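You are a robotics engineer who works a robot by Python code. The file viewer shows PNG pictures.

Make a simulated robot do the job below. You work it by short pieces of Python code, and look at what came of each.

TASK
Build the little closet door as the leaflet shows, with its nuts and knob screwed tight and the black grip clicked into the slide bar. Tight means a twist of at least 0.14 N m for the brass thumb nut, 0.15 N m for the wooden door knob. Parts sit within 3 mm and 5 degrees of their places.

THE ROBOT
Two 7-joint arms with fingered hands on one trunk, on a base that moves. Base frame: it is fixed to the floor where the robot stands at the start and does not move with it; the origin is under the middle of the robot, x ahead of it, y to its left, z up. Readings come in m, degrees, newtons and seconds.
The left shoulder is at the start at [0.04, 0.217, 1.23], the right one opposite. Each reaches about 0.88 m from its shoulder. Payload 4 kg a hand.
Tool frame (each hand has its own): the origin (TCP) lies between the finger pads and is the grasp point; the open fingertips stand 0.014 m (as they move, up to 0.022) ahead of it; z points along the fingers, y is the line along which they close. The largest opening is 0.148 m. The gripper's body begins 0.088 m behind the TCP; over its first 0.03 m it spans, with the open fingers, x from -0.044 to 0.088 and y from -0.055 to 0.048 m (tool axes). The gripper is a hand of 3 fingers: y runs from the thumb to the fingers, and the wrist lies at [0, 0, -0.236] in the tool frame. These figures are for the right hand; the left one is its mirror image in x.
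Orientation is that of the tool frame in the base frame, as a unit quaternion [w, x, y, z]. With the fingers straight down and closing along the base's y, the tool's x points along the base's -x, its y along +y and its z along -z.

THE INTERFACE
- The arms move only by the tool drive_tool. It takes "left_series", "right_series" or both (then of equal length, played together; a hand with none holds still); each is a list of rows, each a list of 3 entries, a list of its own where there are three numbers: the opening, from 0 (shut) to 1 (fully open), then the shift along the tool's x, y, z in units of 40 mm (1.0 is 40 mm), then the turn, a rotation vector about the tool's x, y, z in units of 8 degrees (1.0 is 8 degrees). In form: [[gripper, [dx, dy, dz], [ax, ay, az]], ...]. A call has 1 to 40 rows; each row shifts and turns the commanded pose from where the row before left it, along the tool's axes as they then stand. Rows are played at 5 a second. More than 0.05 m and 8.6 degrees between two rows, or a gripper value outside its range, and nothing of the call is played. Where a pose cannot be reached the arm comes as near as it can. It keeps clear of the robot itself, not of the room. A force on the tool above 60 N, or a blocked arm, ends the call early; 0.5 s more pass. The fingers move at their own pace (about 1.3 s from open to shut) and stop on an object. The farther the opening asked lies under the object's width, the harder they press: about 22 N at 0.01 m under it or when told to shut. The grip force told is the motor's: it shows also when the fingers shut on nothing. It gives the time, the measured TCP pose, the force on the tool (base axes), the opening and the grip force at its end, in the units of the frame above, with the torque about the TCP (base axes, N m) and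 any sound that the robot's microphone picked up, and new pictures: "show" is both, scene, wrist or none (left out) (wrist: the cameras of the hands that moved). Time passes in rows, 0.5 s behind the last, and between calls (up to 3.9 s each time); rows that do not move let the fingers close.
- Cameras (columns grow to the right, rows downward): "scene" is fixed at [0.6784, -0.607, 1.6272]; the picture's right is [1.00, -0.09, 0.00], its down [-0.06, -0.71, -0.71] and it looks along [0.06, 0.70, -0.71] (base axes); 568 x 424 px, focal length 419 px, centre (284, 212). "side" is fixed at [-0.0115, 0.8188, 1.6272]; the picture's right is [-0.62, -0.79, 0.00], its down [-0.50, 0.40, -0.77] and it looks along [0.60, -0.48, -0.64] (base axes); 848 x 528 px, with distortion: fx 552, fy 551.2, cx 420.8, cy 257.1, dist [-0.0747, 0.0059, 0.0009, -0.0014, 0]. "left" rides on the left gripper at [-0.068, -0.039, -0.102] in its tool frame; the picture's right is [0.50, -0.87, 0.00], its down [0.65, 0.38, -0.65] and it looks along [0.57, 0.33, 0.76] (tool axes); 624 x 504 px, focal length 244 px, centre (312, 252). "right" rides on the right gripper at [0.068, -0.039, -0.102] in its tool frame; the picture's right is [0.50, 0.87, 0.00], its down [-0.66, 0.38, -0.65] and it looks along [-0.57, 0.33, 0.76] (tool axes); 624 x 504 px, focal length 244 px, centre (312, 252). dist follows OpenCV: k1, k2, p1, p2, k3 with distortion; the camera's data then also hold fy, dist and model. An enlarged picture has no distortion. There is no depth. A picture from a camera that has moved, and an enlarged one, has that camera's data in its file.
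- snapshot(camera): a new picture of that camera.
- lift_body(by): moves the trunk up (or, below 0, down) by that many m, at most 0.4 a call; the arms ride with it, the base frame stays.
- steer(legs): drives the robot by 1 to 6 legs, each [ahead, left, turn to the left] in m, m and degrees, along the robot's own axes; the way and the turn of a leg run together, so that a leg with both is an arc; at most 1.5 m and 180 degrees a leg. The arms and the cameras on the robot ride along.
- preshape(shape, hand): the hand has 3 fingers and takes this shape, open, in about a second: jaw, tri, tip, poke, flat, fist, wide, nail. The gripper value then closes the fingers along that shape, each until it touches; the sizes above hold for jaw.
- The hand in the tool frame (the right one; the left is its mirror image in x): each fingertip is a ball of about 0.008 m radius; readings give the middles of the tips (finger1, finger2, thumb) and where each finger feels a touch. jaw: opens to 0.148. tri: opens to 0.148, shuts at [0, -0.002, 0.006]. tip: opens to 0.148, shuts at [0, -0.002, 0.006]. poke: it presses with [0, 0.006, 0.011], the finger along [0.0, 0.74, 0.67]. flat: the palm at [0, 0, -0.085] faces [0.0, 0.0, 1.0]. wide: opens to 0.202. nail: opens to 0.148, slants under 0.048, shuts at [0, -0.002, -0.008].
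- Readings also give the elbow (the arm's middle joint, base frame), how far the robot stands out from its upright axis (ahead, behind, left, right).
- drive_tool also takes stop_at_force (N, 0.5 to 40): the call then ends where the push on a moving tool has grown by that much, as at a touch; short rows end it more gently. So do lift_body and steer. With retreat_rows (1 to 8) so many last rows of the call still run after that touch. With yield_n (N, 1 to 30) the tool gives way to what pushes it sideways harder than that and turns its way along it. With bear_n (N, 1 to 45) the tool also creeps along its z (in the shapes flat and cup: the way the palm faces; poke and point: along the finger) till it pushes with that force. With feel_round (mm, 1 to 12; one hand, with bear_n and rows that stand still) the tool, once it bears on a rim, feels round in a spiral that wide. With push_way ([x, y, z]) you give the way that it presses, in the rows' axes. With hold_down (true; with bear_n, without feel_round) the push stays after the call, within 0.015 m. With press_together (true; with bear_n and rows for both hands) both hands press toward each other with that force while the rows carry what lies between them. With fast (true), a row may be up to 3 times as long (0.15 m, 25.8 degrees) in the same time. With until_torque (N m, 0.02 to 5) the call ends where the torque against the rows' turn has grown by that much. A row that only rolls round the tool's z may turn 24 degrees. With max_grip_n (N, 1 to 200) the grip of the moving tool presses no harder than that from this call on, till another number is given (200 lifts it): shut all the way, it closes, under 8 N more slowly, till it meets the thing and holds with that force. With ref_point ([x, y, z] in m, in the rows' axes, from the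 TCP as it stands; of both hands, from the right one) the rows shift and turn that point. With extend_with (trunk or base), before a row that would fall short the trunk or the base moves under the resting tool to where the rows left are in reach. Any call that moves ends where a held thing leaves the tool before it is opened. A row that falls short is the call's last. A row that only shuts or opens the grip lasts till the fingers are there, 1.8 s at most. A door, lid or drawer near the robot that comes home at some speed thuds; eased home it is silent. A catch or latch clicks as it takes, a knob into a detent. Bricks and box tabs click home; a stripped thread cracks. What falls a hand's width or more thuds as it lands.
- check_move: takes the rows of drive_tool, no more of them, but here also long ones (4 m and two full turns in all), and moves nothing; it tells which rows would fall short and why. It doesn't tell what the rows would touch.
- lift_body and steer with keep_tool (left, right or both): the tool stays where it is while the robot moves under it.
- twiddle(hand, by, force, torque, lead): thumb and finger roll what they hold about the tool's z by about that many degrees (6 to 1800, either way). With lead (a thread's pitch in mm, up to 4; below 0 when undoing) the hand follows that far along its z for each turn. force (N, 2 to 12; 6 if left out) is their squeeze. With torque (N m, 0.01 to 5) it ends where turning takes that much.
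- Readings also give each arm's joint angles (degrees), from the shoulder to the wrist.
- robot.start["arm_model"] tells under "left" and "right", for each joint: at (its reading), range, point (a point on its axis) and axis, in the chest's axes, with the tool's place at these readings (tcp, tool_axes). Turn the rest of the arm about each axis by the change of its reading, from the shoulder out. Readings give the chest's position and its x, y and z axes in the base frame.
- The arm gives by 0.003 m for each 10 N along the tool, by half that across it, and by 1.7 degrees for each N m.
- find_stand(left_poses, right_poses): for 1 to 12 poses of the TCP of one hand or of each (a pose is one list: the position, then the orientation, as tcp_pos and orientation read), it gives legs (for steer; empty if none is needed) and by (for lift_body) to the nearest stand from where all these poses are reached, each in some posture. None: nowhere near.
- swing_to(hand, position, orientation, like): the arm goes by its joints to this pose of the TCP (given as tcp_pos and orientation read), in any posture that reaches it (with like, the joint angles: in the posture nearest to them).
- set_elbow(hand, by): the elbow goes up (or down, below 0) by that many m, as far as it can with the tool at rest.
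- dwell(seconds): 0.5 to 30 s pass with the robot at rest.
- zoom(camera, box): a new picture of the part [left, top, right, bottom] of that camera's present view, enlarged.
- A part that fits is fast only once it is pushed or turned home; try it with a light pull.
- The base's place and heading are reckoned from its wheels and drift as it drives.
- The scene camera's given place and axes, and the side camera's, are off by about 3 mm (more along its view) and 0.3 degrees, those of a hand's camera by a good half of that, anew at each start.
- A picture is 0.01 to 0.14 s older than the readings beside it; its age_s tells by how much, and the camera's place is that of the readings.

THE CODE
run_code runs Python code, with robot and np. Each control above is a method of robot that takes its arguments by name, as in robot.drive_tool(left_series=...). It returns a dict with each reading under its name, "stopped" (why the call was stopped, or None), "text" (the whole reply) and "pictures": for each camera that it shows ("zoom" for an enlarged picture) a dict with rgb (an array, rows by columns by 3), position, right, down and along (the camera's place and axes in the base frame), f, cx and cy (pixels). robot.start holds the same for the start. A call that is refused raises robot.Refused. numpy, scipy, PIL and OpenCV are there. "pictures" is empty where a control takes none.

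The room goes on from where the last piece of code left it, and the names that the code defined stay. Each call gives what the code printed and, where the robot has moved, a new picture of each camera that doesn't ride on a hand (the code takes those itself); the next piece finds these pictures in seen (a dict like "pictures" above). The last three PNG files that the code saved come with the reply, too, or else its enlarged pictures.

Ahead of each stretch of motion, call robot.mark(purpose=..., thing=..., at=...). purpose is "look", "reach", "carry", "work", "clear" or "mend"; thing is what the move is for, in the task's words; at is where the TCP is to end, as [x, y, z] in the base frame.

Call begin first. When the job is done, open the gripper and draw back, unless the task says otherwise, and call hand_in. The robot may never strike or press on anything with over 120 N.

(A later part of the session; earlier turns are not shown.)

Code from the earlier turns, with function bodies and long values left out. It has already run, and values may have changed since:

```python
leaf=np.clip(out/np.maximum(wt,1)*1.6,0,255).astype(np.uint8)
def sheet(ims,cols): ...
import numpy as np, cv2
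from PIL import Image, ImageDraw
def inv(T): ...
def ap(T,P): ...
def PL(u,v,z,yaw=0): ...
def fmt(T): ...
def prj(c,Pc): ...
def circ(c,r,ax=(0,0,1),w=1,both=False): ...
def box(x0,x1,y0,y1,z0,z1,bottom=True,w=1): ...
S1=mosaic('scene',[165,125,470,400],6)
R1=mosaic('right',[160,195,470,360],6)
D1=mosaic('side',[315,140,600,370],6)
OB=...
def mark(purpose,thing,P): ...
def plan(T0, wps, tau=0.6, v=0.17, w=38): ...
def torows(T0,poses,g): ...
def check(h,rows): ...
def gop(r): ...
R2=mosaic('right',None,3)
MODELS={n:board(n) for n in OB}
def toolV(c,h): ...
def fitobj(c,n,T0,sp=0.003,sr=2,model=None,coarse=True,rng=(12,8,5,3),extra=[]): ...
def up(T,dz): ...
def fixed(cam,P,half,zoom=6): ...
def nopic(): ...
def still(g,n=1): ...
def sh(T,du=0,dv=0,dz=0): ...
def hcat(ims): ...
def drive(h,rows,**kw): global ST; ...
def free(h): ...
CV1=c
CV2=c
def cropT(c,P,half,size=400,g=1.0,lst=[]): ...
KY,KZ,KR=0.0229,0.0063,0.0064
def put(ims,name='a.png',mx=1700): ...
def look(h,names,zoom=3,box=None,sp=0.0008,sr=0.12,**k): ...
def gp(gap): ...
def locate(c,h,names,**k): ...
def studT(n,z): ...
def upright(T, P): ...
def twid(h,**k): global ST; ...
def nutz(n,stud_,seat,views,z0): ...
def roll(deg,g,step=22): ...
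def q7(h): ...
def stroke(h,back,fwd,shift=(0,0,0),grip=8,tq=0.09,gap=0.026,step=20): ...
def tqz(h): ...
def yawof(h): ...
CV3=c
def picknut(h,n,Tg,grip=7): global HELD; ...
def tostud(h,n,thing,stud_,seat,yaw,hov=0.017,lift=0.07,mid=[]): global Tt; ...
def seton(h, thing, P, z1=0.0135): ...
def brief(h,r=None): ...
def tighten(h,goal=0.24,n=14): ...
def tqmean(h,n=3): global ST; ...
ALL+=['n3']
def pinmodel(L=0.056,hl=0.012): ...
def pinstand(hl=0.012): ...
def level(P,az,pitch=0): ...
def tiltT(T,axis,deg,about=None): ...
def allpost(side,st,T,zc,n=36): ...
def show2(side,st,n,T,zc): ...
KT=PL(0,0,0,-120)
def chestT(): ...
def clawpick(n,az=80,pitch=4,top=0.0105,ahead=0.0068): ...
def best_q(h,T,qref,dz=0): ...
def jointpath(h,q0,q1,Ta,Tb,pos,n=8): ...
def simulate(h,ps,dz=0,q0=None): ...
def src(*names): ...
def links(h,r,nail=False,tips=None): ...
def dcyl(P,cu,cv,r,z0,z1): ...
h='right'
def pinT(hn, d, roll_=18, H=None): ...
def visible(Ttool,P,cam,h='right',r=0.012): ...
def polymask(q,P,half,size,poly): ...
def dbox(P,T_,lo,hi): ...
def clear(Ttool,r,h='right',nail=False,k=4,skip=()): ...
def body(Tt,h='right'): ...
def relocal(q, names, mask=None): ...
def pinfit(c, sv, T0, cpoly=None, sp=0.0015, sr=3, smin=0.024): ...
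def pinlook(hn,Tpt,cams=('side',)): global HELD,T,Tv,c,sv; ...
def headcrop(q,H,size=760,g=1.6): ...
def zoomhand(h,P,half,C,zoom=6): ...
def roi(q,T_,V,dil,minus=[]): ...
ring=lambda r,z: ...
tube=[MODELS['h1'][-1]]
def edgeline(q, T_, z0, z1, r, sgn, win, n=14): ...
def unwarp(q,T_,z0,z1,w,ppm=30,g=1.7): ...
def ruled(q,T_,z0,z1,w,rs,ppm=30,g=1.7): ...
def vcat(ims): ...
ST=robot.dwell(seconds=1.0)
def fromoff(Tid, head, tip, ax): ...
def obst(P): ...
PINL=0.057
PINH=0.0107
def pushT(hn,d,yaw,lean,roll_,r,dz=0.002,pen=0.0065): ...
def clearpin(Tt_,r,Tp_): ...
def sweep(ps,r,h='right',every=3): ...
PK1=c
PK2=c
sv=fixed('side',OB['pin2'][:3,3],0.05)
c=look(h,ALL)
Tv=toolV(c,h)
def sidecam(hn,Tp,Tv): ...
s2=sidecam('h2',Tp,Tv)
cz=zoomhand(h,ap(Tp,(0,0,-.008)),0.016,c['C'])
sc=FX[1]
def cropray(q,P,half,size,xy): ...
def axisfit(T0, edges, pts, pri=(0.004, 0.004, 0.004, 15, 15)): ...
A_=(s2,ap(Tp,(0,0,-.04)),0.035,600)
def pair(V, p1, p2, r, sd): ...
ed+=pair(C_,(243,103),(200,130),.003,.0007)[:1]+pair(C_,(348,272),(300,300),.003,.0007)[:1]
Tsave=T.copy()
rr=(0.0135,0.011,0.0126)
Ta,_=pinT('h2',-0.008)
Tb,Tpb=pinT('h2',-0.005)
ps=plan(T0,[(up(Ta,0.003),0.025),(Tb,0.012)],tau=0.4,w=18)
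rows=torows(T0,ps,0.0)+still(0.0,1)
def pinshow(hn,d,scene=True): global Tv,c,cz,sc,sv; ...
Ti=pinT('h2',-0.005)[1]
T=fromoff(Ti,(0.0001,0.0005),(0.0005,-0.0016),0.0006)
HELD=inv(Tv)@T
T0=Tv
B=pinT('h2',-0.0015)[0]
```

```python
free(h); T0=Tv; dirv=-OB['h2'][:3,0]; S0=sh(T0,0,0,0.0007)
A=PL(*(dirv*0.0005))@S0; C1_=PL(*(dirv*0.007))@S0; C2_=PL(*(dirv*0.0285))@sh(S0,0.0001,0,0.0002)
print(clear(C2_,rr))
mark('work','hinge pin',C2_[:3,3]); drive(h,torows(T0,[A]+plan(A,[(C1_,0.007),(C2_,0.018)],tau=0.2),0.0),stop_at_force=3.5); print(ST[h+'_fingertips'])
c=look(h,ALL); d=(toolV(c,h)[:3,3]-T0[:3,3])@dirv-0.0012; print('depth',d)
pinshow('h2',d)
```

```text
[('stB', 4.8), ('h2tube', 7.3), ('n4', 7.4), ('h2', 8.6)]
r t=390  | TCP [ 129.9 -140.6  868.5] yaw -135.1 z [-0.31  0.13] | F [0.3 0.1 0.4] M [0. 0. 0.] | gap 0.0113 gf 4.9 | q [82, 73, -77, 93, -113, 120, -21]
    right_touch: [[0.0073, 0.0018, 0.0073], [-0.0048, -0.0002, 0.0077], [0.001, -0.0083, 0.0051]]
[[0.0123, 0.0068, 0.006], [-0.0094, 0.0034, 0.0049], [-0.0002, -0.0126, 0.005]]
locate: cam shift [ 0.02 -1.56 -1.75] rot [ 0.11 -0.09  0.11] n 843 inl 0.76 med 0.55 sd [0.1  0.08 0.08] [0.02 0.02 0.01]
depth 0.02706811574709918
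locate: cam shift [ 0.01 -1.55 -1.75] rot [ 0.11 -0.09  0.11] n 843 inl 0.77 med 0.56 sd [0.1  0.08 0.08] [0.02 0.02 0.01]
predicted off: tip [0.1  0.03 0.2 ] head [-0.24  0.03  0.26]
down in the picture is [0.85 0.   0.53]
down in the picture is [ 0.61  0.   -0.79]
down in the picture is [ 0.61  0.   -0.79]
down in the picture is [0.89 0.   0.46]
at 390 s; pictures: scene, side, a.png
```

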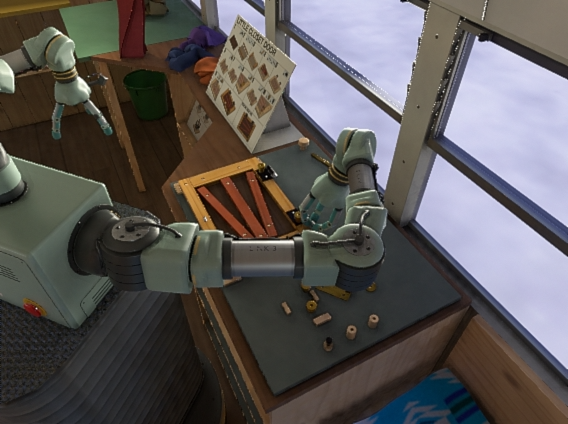

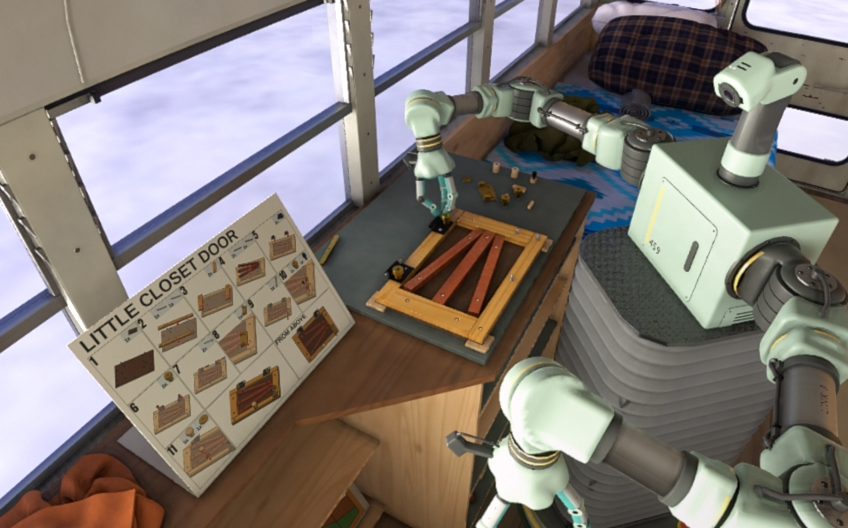

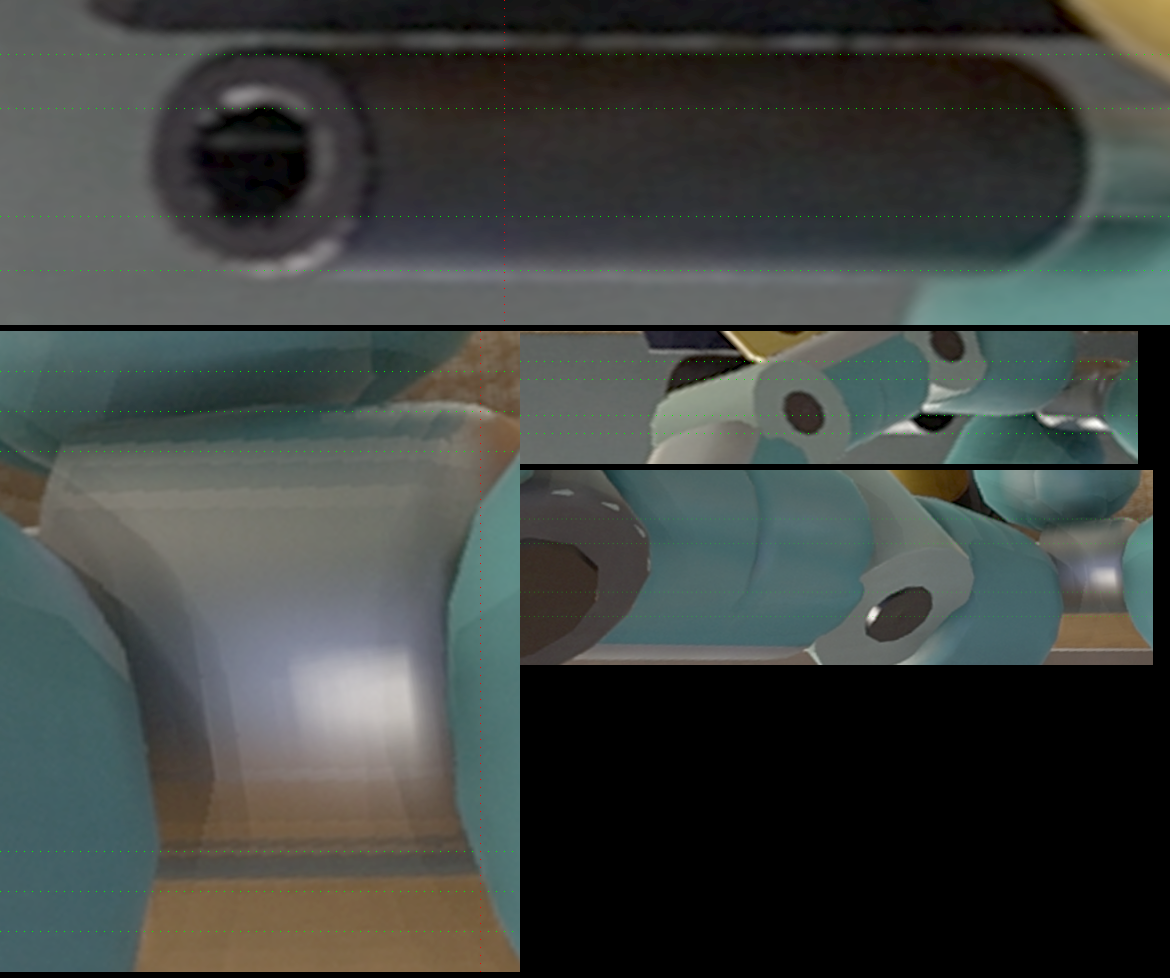

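```python
r=0.019; g=gop(r); free(h); T0=Tv; Tpin=Tv@HELD
f1=np.array([0.866*r,0.5*r,0.0057]); print('f1 behind head',np.round((ap(T0,f1)-Tpin[:3,3])*1000,1))
W1=pushT('h2',d,-2,22,18,r,pen=0.0115)[0]; W2=pushT('h2',d,18,29,18,r,pen=0.0095)[0]; W3=pushT('h2',d+0.003,30,30,18,r)[0]; W4=pushT('h2',0.041,30,30,18,r)[0]; W5=pushT('h2',PINL-PINH+0.0045,30,30,18,r)[0]
ps=plan(T0,[(W1,0.03),(W2,0.03),(W3,0.02),(W4,0.018),(W5,0.008)],tau=0.3,w=25); rows=still(g,1)+torows(T0,ps,g); k=check(h,rows)
for i,p in enumerate(ps):
    dd=max(d,ap(p,f1)[1]+0.0065+PINL-ap(OB['h2'],(0.02,KY,KZ))[1]); Tp_=pinT('h2',min(dd,PINL-PINH))[1]
    print(i,'d %.4f'%dd,clear(p,r,k=2),'pin',clearpin(p,r,Tp_),'f1',np.round((ap(p,f1)-Tp_[:3,3])*1000,1))
nopic()
```

```text
f1 behind head [  3.6 -13.1  -0.7]
check: every row is in reach
right fingertips at the last pose, as now bent (base frame): [[0.809, 0.117, 0.866], [0.808, 0.136, 0.876], [0.824, 0.134, 0.866]]
0 d 0.0271 [('n4', 4.7), ('stB', 4.9)] pin 2.4 f1 [  3.  -13.   -0.2]
1 d 0.0271 [('n4', 4.4), ('stB', 4.5)] pin 3.2 f1 [  2.3 -12.8   0.3]
2 d 0.0271 [('n4', 4.0), ('stB', 4.2)] pin 4.2 f1 [  1.4 -12.4   0.9]
3 d 0.0271 [('n4', 3.8), ('stB', 4.1)] pin 5.4 f1 [  0.6 -12.    1.5]
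4 d 0.0271 [('n4', 3.8), ('stB', 4.0)] pin 6.7 f1 [  0.1 -11.5   1.9]
5 d 0.0271 [('stB', 3.9), ('n4', 4.2)] pin 7.4 f1 [ -0.  -11.2   1.9]
6 d 0.0271 [('stB', 3.8), ('n4', 5.1)] pin 7.0 f1 [ -0.1 -10.8   1.9]
7 d 0.0271 [('stB', 3.9), ('n4', 6.3)] pin 6.9 f1 [ -0.1 -10.3   1.9]
8 d 0.0271 [('stB', 4.0), ('n4', 7.8)] pin 7.2 f1 [-0.  -9.5  2. ]
9 d 0.0271 [('stB', 4.0), ('h2tube', 7.2)] pin 7.6 f1 [-0.  -7.6  2. ]
10 d 0.0283 [('stB', 4.0), ('h2tube', 5.6)] pin 7.3 f1 [-0.  -6.5  2. ]
11 d 0.0312 [('stB', 4.0), ('h2tube', 4.5)] pin 7.4 f1 [ 0.  -6.5  2. ]
12 d 0.0346 [('stB', 4.0), ('h2tube', 4.0)] pin 7.4 f1 [ 0.  -6.5  2. ]
13 d 0.0380 [('h2tube', 4.0), ('stB', 4.1)] pin 7.4 f1 [ 0.  -6.5  2. ]
14 d 0.0410 [('h2tube', 4.0), ('stB', 4.1)] pin 7.4 f1 [ 0.  -6.5  2. ]
15 d 0.0427 [('h2tube', 4.0), ('stB', 4.1)] pin 7.4 f1 [ 0.  -6.5  2. ]
16 d 0.0443 [('h2tube', 4.0), ('stB', 4.1)] pin 7.4 f1 [ 0.  -6.5  2. ]
17 d 0.0458 [('h2tube', 4.0), ('stB', 4.1)] pin 7.4 f1 [ 0.  -6.5  2. ]
18 d 0.0473 [('h2', 3.1), ('h2tube', 4.0)] pin 7.4 f1 [ 0.  -5.5  2. ]
19 d 0.0489 [('h2', 2.1), ('h2tube', 4.0)] pin 7.4 f1 [ 0.  -3.9  2. ]
20 d 0.0503 [('h2', 1.2), ('h2tube', 4.0)] pin 7.4 f1 [ 0.  -2.5  2. ]
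21 d 0.0508 [('h2', 0.9), ('h2tube', 4.0)] pin 7.4 f1 [ 0. -2.  2.]
at 390 s; pictures: scene, side, z.png
```

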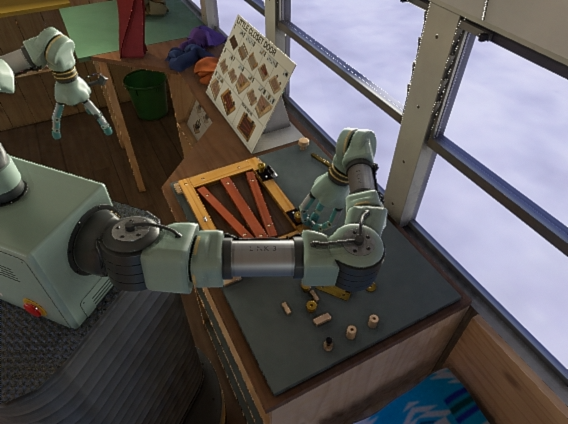

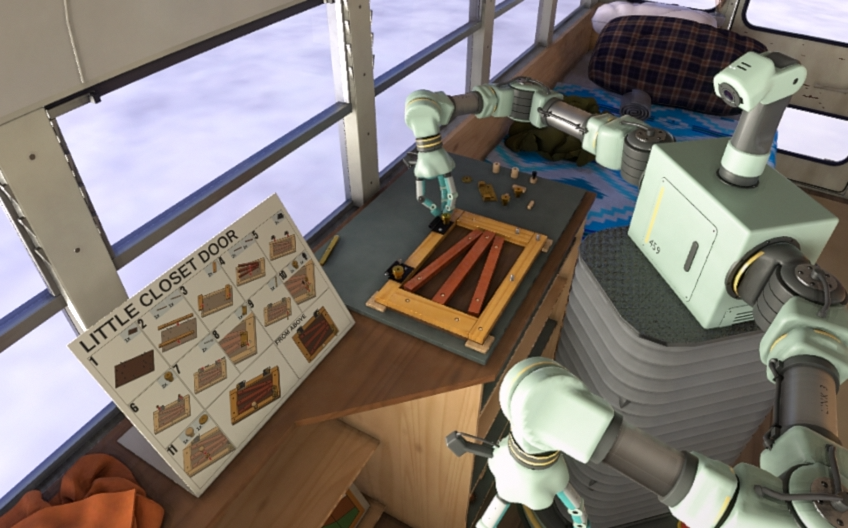

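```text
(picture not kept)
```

```python
mark('work','hinge pin',W5[:3,3]); drive(h,rows,stop_at_force=6,max_grip_n=200); print(ST[h+'_fingertips'])
c=look(h,ALL); Tv=toolV(c,h); Thome=pinT('h2',PINL-PINH)[1]; print('f1',np.round((ap(Tv,np.array(ST[h+'_fingertips'][0]))-Thome[:3,3])*1000,1))
sv=fixed('side',ap(OB['h2'],(0.0,KY,KZ)),0.06); sv['C']=s2['C']; cz=zoomhand(h,ap(Thome,(0,0,-.012)),0.025,c['C'])
put(vcat([ruled(sv,Thome,-0.065,0.01,0.012,(0.003,0.006),16),cropT(cz,ap(Thome,(0,0,-.010)),0.02,700,1.8,[(MODELS['pin'],Thome),(tube,OB['h2'])])]))
```

```text
r t=396  | TCP [ 140.7 -118.   871.7] yaw -179.6 z [-0.27  0.5 ] | F [ 0.1 -3.6  1.6] M [-0.01  0.    0.05] | gap 0.0236 gf 0.0 | q [69, 80, -67, 94, -90, 93, 28]
    right_touch: [[0.0144, 0.0102, 0.0103], -, -]
[[0.0197, 0.0093, 0.0054], [-0.016, 0.0086, 0.0051], [0.0005, -0.0194, 0.0057]]
locate: cam shift [ 0.   -0.93  0.06] rot [ 0.08 -0.22 -0.1 ] n 1006 inl 0.67 med 0.73 sd [0.08 0.06 0.07] [0.013 0.018 0.012]
f1 [ 0.2 -7.4  1.9]
down in the picture is [0.85 0.   0.53]
at 396 s; pictures: scene, side, a.png
```

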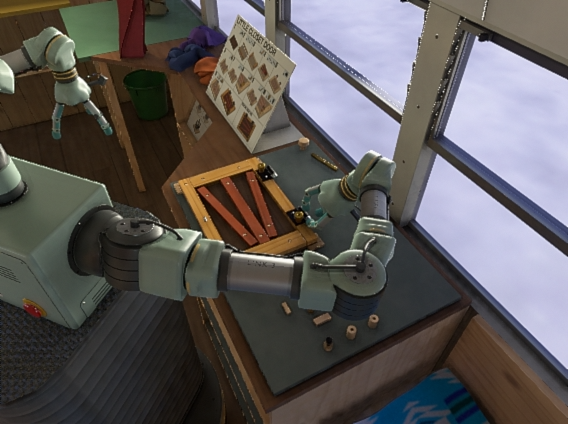

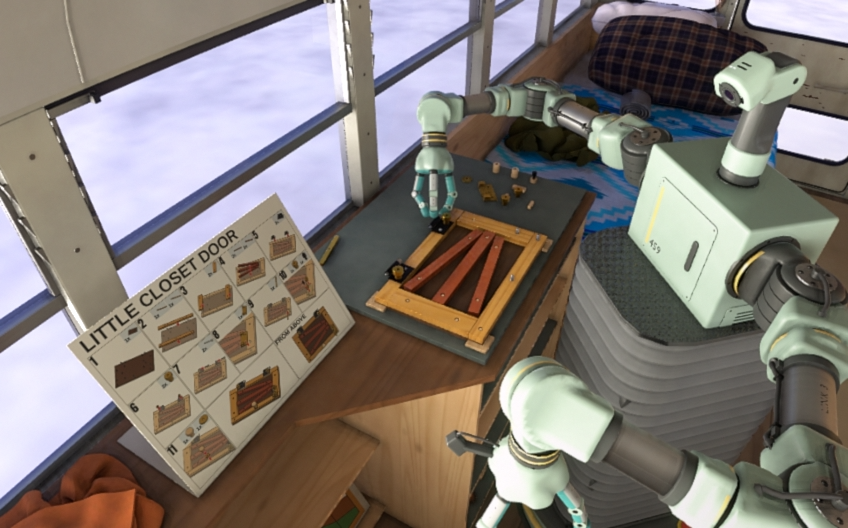

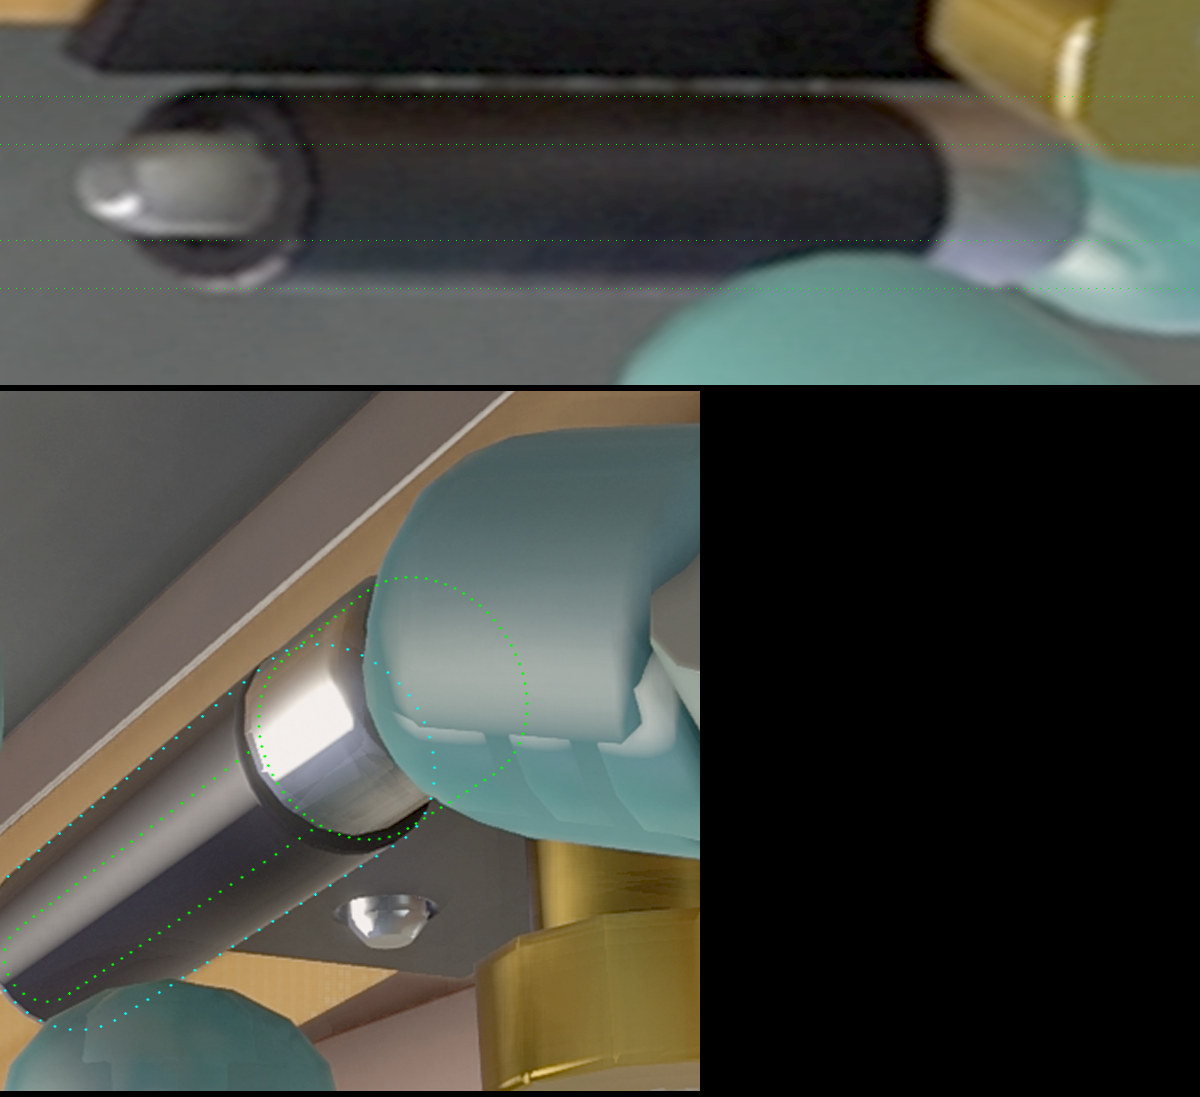

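```python
OB['p2']=Thome; MODELS['p2']=MODELS['p1']
print(leaf.shape)
H_,W_=leaf.shape[:2]
put(leaf,'a.png',mx=1500)
Image.fromarray(leaf[int(H_*0.37):int(H_*0.70),int(W_*0.36):]).resize((1700,int(1700*H_*0.33/(W_*0.64))),Image.LANCZOS).save('b.png')
Image.fromarray(leaf[int(H_*0.66):]).resize((1700,int(1700*H_*0.34/W_)),Image.LANCZOS).save('c.png')
```

```text
(1700, 2200, 3)
at 396 s; pictures: a.png, b.png, c.png
```

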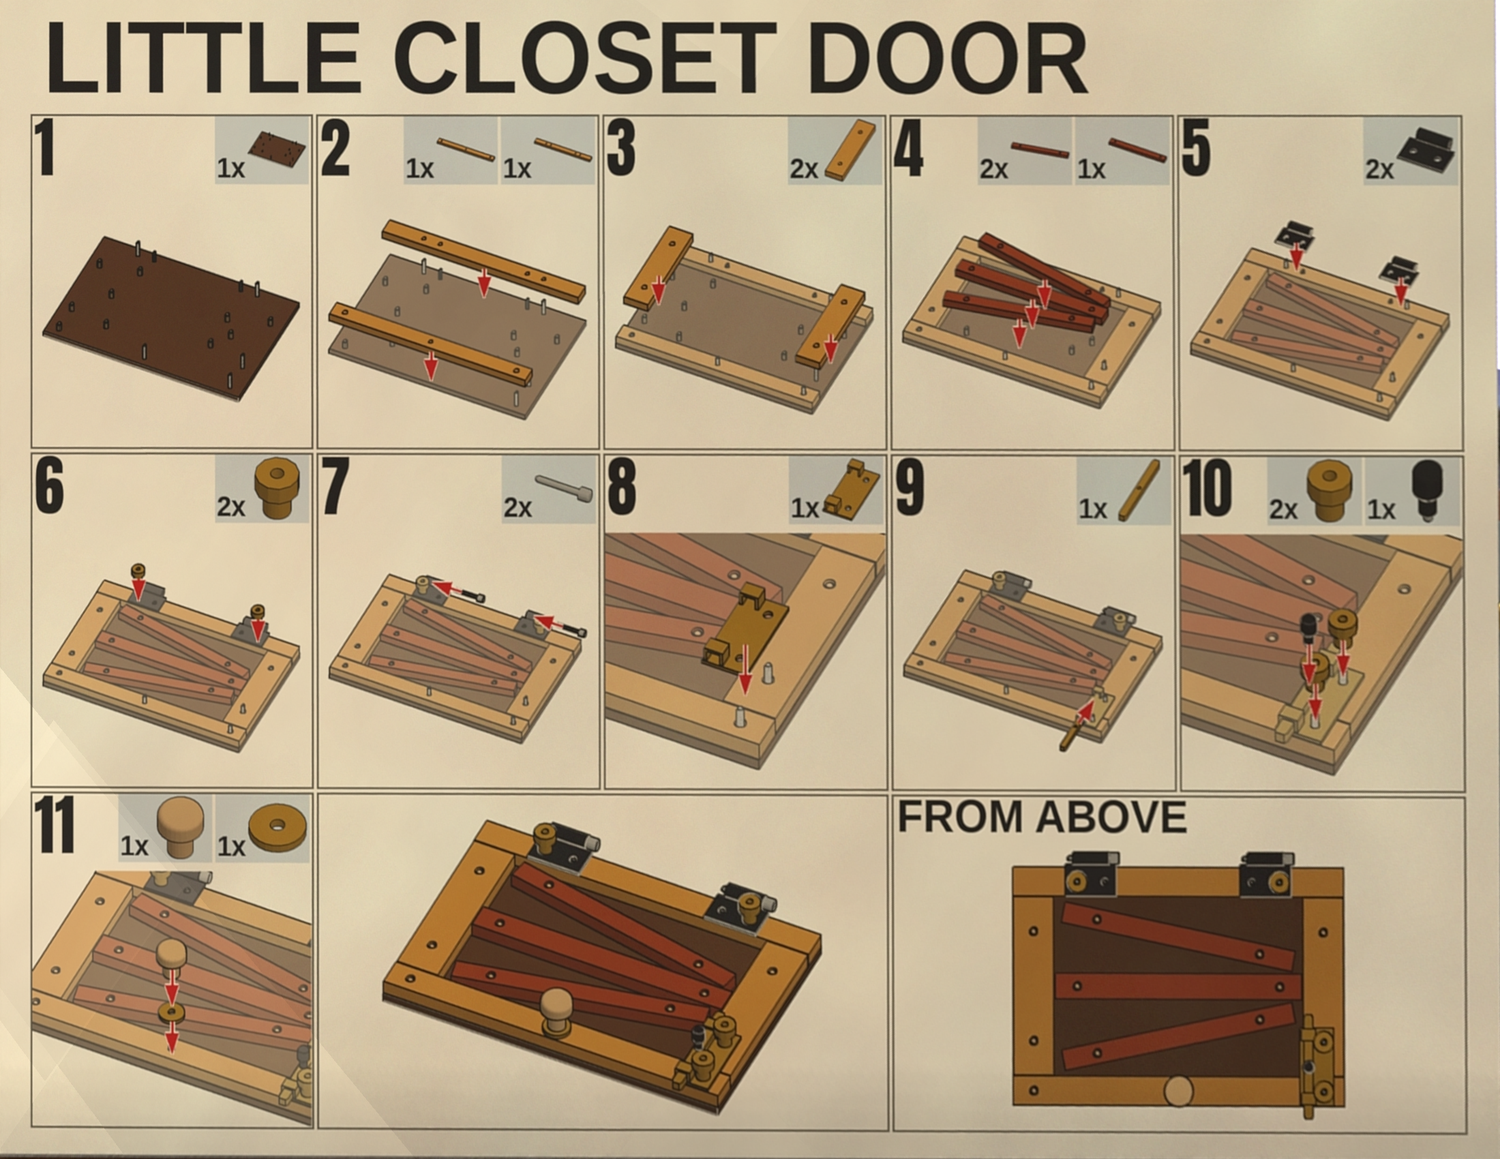

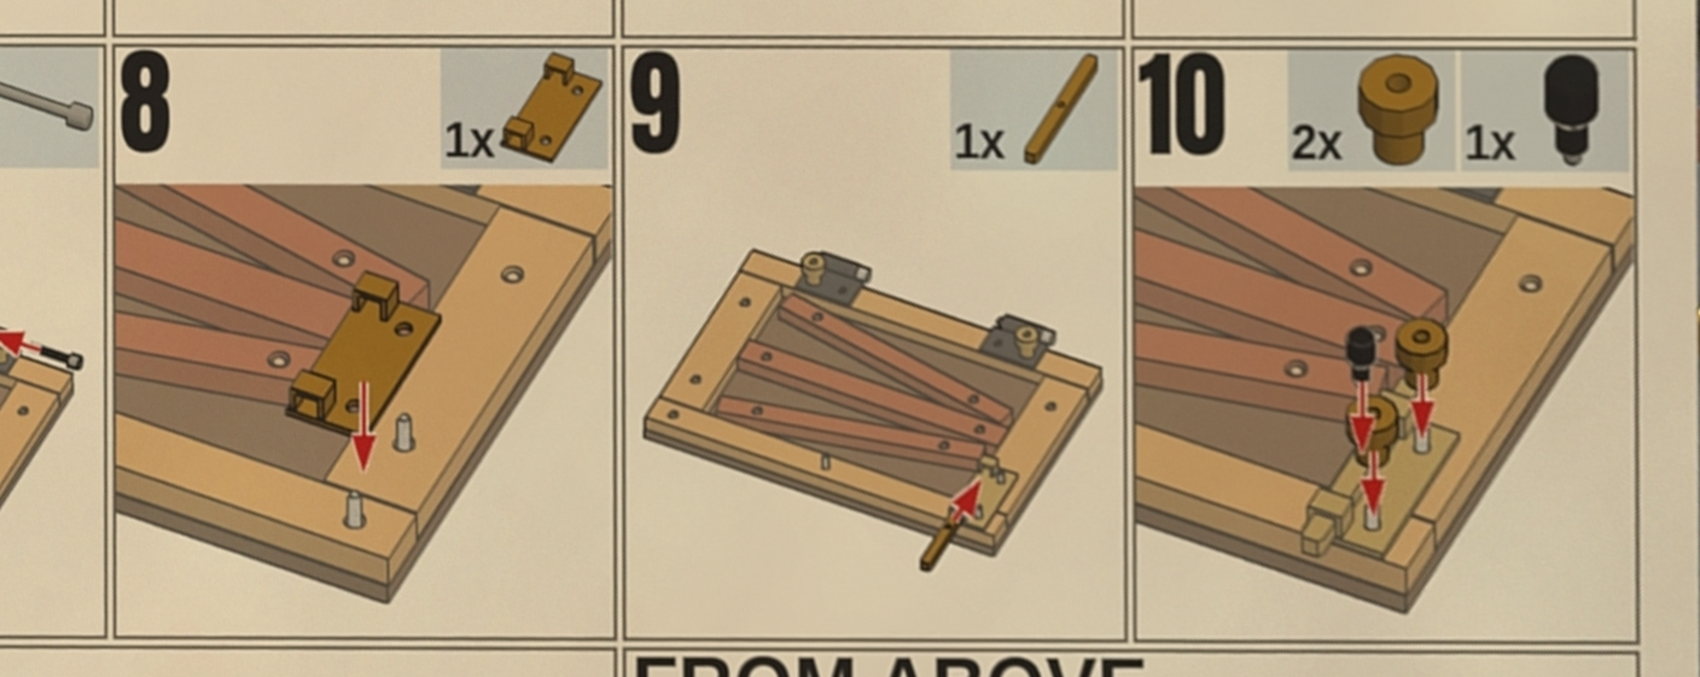

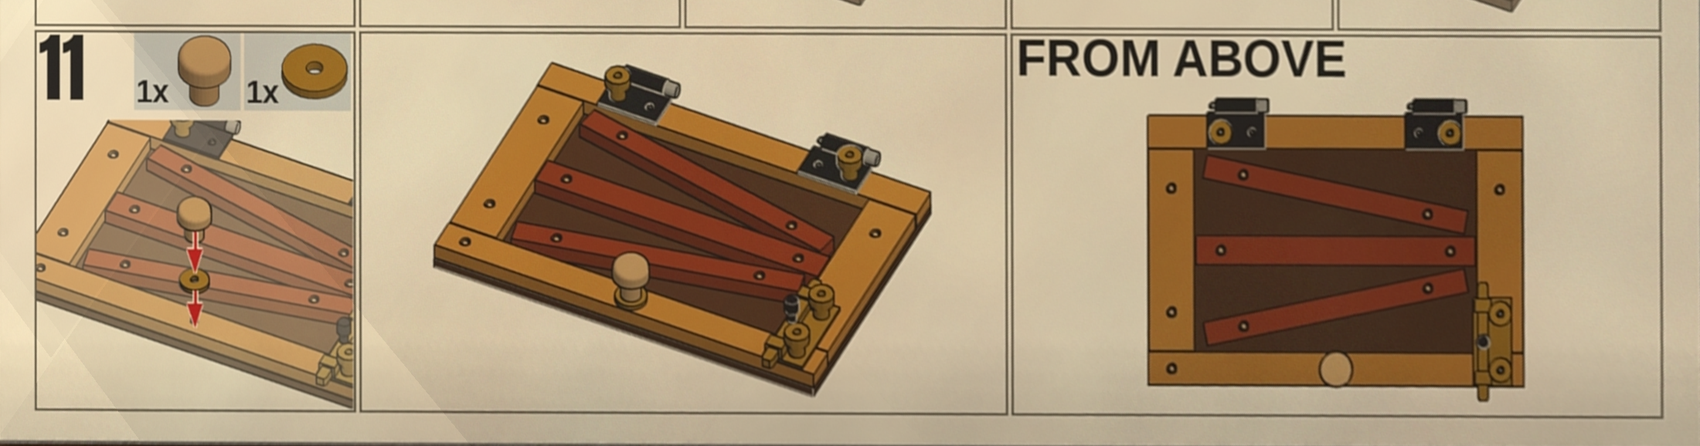

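```python
Pp=np.array([0.085,-0.311,0.835])
def nomask(q): d=dict(q); d.pop('mask',None); return d
def inview(q,P):
    p=ap(inv(q['C']),P)
    if p[2]<0.03: return False
    uv=prj(q,p[None])[0]; return 0<uv[0]<q['rgb'].shape[1] and 0<uv[1]<q['rgb'].shape[0]
sP=fixed('side',Pp,0.07); scP=fixed('scene',Pp,0.07)
VW={'S1':S1,'D1':D1,'R1':R1,'R2':R2,'CV1':CV1,'CV2':CV2,'CV3':CV3,'PK1':PK1,'PK2':PK2,'c':c,'sP':sP}
ims=[]
for k_,q in VW.items():
    ok=inview(q,Pp); print(k_,ok,np.round(q['C'][:3,3],3),'px/mm %.1f'%(q['f']/np.linalg.norm(q['C'][:3,3]-Pp)/1000))
    if ok: ims.append(cropT(nomask(q),Pp,0.06,420,1.5))
put(sheet(ims,4))
```

```text
S1 True [-0.269 -0.741  1.627] px/mm 2.6
D1 True [-0.355  0.839  1.624] px/mm 2.2
R1 True [-0.369 -0.186  1.207] px/mm 2.4
R2 False [-0.074  0.048  1.207] px/mm 1.4
CV1 True [ 0.066 -0.427  0.978] px/mm 4.0
CV2 True [ 0.069 -0.427  0.95 ] px/mm 4.5
CV3 True [ 0.206 -0.368  0.981] px/mm 3.7
PK1 True [-0.039 -0.552  0.933] px/mm 2.5
PK2 True [-0.031 -0.52   0.923] px/mm 2.9
c False [ 0.197 -0.231  0.914] px/mm 4.6
sP True [-0.355  0.839  1.624] px/mm 2.2
at 396 s; pictures: a.png
```

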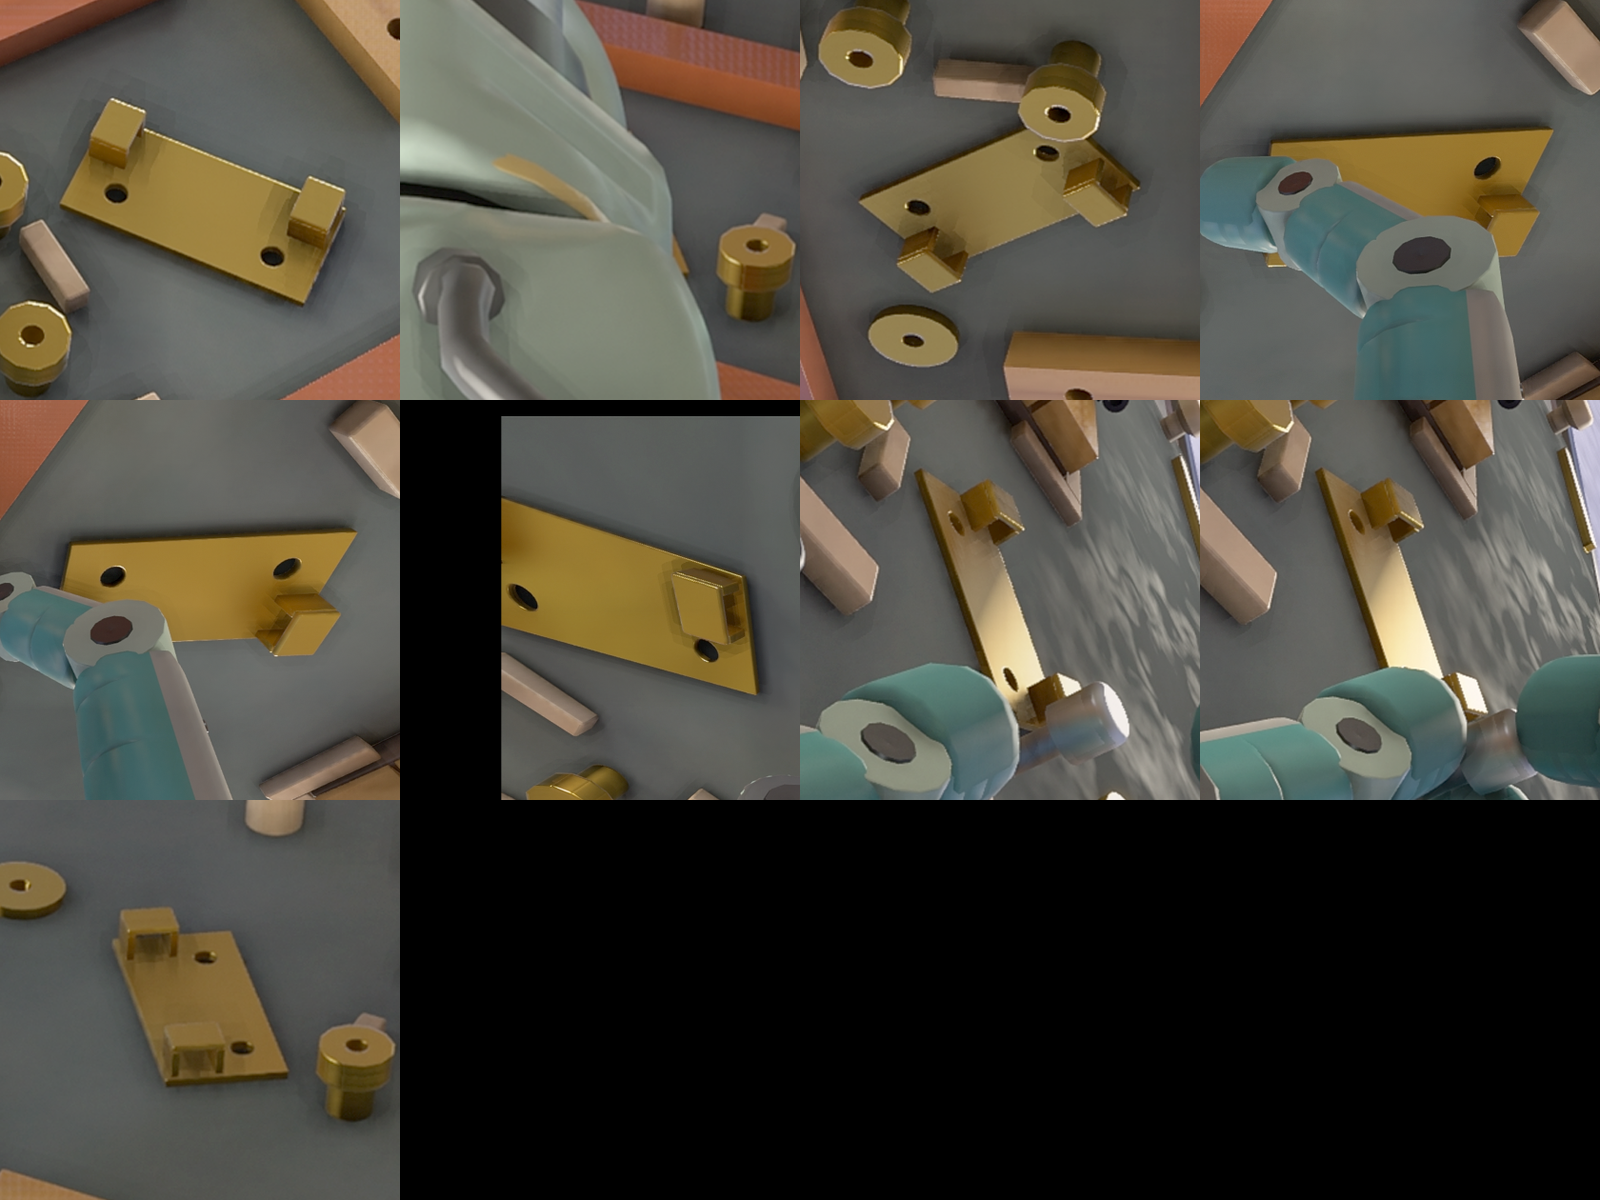

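```python
def ortho(q,T_,x0,x1,y0,y1,z,ppm=10,g=1.5,grid=10):
    xs=np.arange(x0*ppm,x1*ppm)/ppm/1000; ys=np.arange(y1*ppm,y0*ppm,-1)/ppm/1000
    X,Y=np.meshgrid(xs,ys); P=ap(inv(q['C'])@T_,np.c_[X.ravel(),Y.ravel(),np.full(X.size,z)]); uv=(prj(q,P)-0.5).reshape(*X.shape,2).astype(np.float32)
    im=cv2.remap(q['rgb'],uv[...,0],uv[...,1],cv2.INTER_CUBIC); im=(255*(im/255.)**(1/g)).astype(np.uint8)
    if grid:
        for x in range(int(np.ceil(x0/grid))*grid,int(x1),grid): im[::6,int((x-x0)*ppm)]=(255,0,0) if x==0 else (0,255,0)
        for y in range(int(np.floor(y0/grid+1))*grid,int(y1)+1,grid): im[min(int((y1-y)*ppm),im.shape[0]-1),::6]=(255,0,0) if y==0 else (0,255,0)
    return im
PB=PL(0.0797,-0.31645,0.83,-53.7)
put(sheet([ortho(q,PB,-45,45,-20,30,z,9) for q,z in ((S1,0.003),(S1,0.015),(CV2,0.003),(CV2,0.015),(sP,0.003),(sP,0.015))],2))
```

```text
at 396 s; pictures: a.png
```

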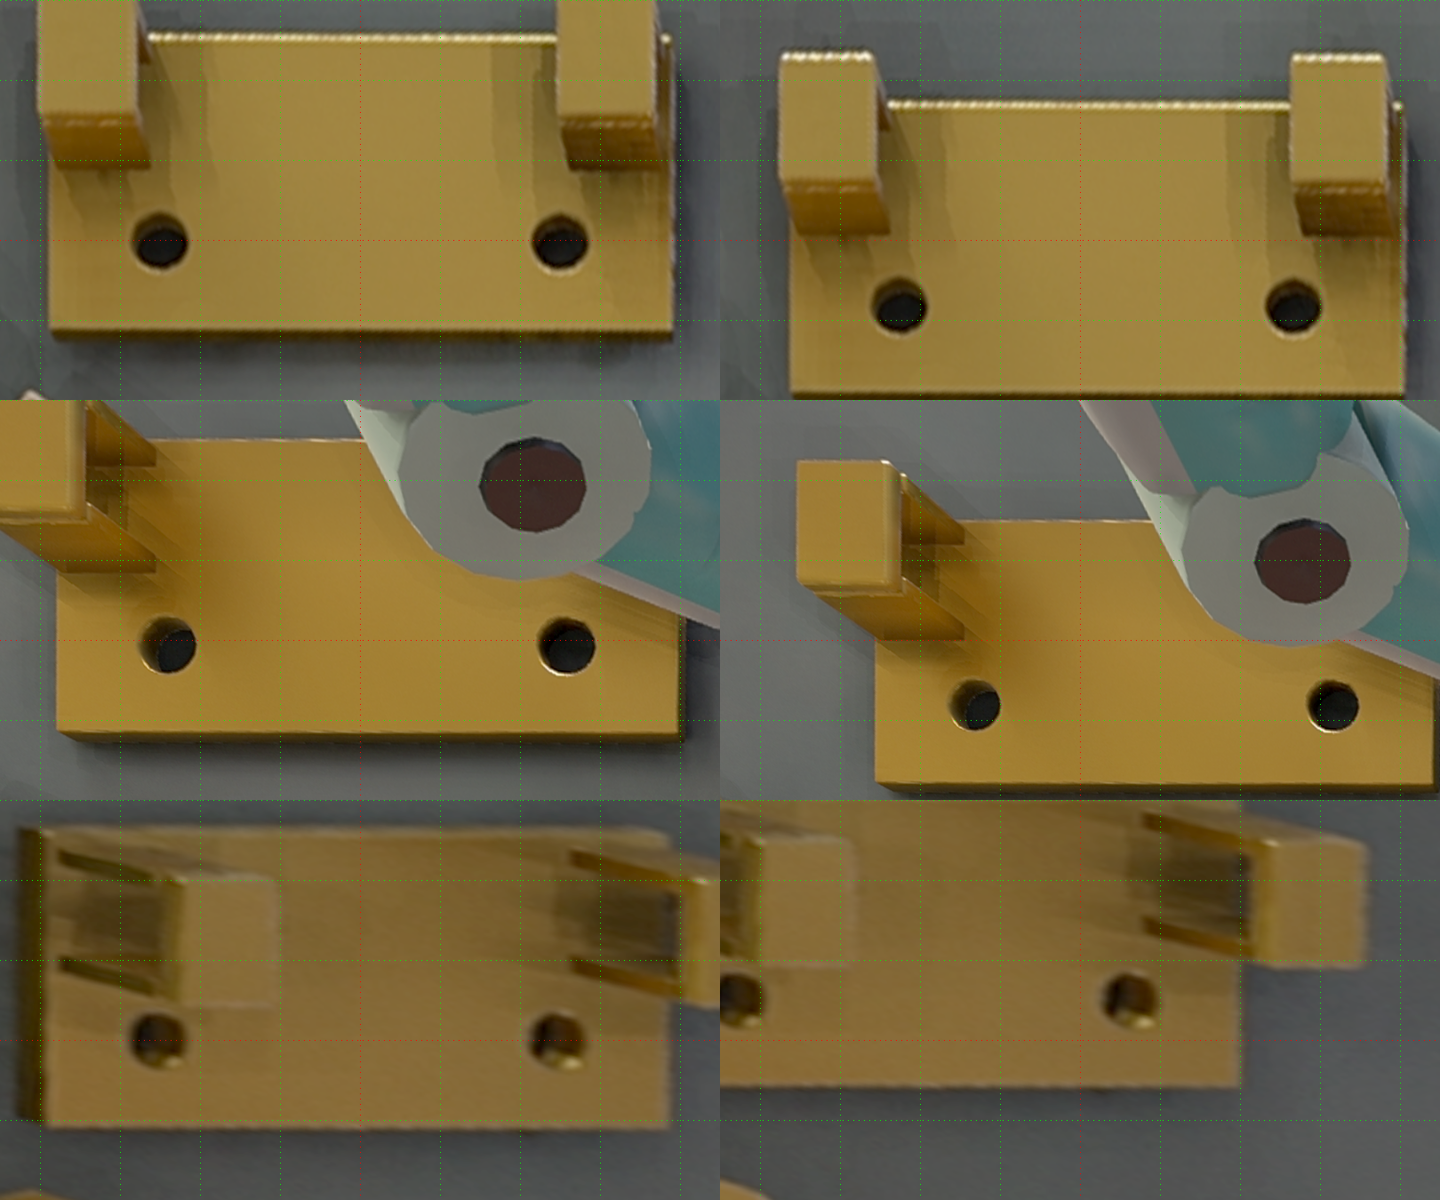

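```python
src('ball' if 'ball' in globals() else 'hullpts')
def platemodel(gt=0.0133,t=0.003,bottom=True):
    m=box(-.039,.039,-.011,.026,0,t,bottom=bottom)+[circ((x_,0,t),0.0035,w=2) for x_ in (-.025,.025)]
    for x0 in (-.038,.026): m+=box(x0,x0+.012,.009,.025,t,gt,bottom=False)
    return m
MODELS['plate']=platemodel(bottom=False)
for q in (S1,sP,CV2,CV3,PK1): fitobj(q,'plate',PB,(0.002,0.002,0.0002),(0.05,0.05,2),coarse=False)
OB['plate']=fitobj(S1,'plate',PB,(0.002,0.002,0.0001),(0.01,0.01,2),coarse=False,extra=[sP,PK1,CV2])
Pb=np.array([0.301,0.0873,0.835]); sB=fixed('side',Pb,0.13); scB=fixed('scene',Pb,0.13)
put(sheet([cropT(nomask(q),Pp,0.05,420,1.5,[(MODELS['plate'],OB['plate'])]) for q in (S1,sP,CV2,PK1)],4),'a.png')
for k_,q in list(VW.items())+[('sB',sB),('scB',scB)]:
    if inview(q,Pb): print(k_,np.round(q['C'][:3,3],3),'px/mm %.1f'%(q['f']/np.linalg.norm(q['C'][:3,3]-Pb)/1000))
BB=PL(0.3009,0.0873,0.83,-73.05)
put(vcat([ortho(q,BB,-70,70,-15,15,0.007,11) for q in (scB,sB,S1,R2)]),'b.png')
```

```text
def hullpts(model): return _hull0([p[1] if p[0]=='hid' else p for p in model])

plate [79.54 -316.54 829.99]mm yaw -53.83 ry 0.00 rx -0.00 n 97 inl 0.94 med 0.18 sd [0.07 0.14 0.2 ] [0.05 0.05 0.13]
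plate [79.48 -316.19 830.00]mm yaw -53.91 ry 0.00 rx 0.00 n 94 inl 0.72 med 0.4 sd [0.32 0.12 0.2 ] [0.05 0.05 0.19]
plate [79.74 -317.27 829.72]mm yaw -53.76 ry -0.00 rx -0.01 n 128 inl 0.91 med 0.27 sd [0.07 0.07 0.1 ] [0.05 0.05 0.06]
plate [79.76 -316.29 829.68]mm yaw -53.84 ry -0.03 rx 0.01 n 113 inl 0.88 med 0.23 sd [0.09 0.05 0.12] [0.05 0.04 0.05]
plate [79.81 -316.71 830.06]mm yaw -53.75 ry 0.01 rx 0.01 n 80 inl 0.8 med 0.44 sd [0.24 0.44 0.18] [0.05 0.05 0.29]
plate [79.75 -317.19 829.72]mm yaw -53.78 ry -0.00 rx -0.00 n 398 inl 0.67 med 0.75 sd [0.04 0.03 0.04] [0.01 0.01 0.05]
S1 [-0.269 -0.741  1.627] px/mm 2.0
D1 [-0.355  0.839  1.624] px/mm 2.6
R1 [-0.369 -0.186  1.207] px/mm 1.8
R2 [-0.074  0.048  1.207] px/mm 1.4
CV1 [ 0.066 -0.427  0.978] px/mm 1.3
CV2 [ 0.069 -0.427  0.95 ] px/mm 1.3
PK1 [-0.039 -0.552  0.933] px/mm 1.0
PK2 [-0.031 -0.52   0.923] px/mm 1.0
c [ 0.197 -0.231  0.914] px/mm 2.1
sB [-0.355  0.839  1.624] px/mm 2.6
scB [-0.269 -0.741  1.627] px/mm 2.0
at 396 s; pictures: a.png, b.png
```

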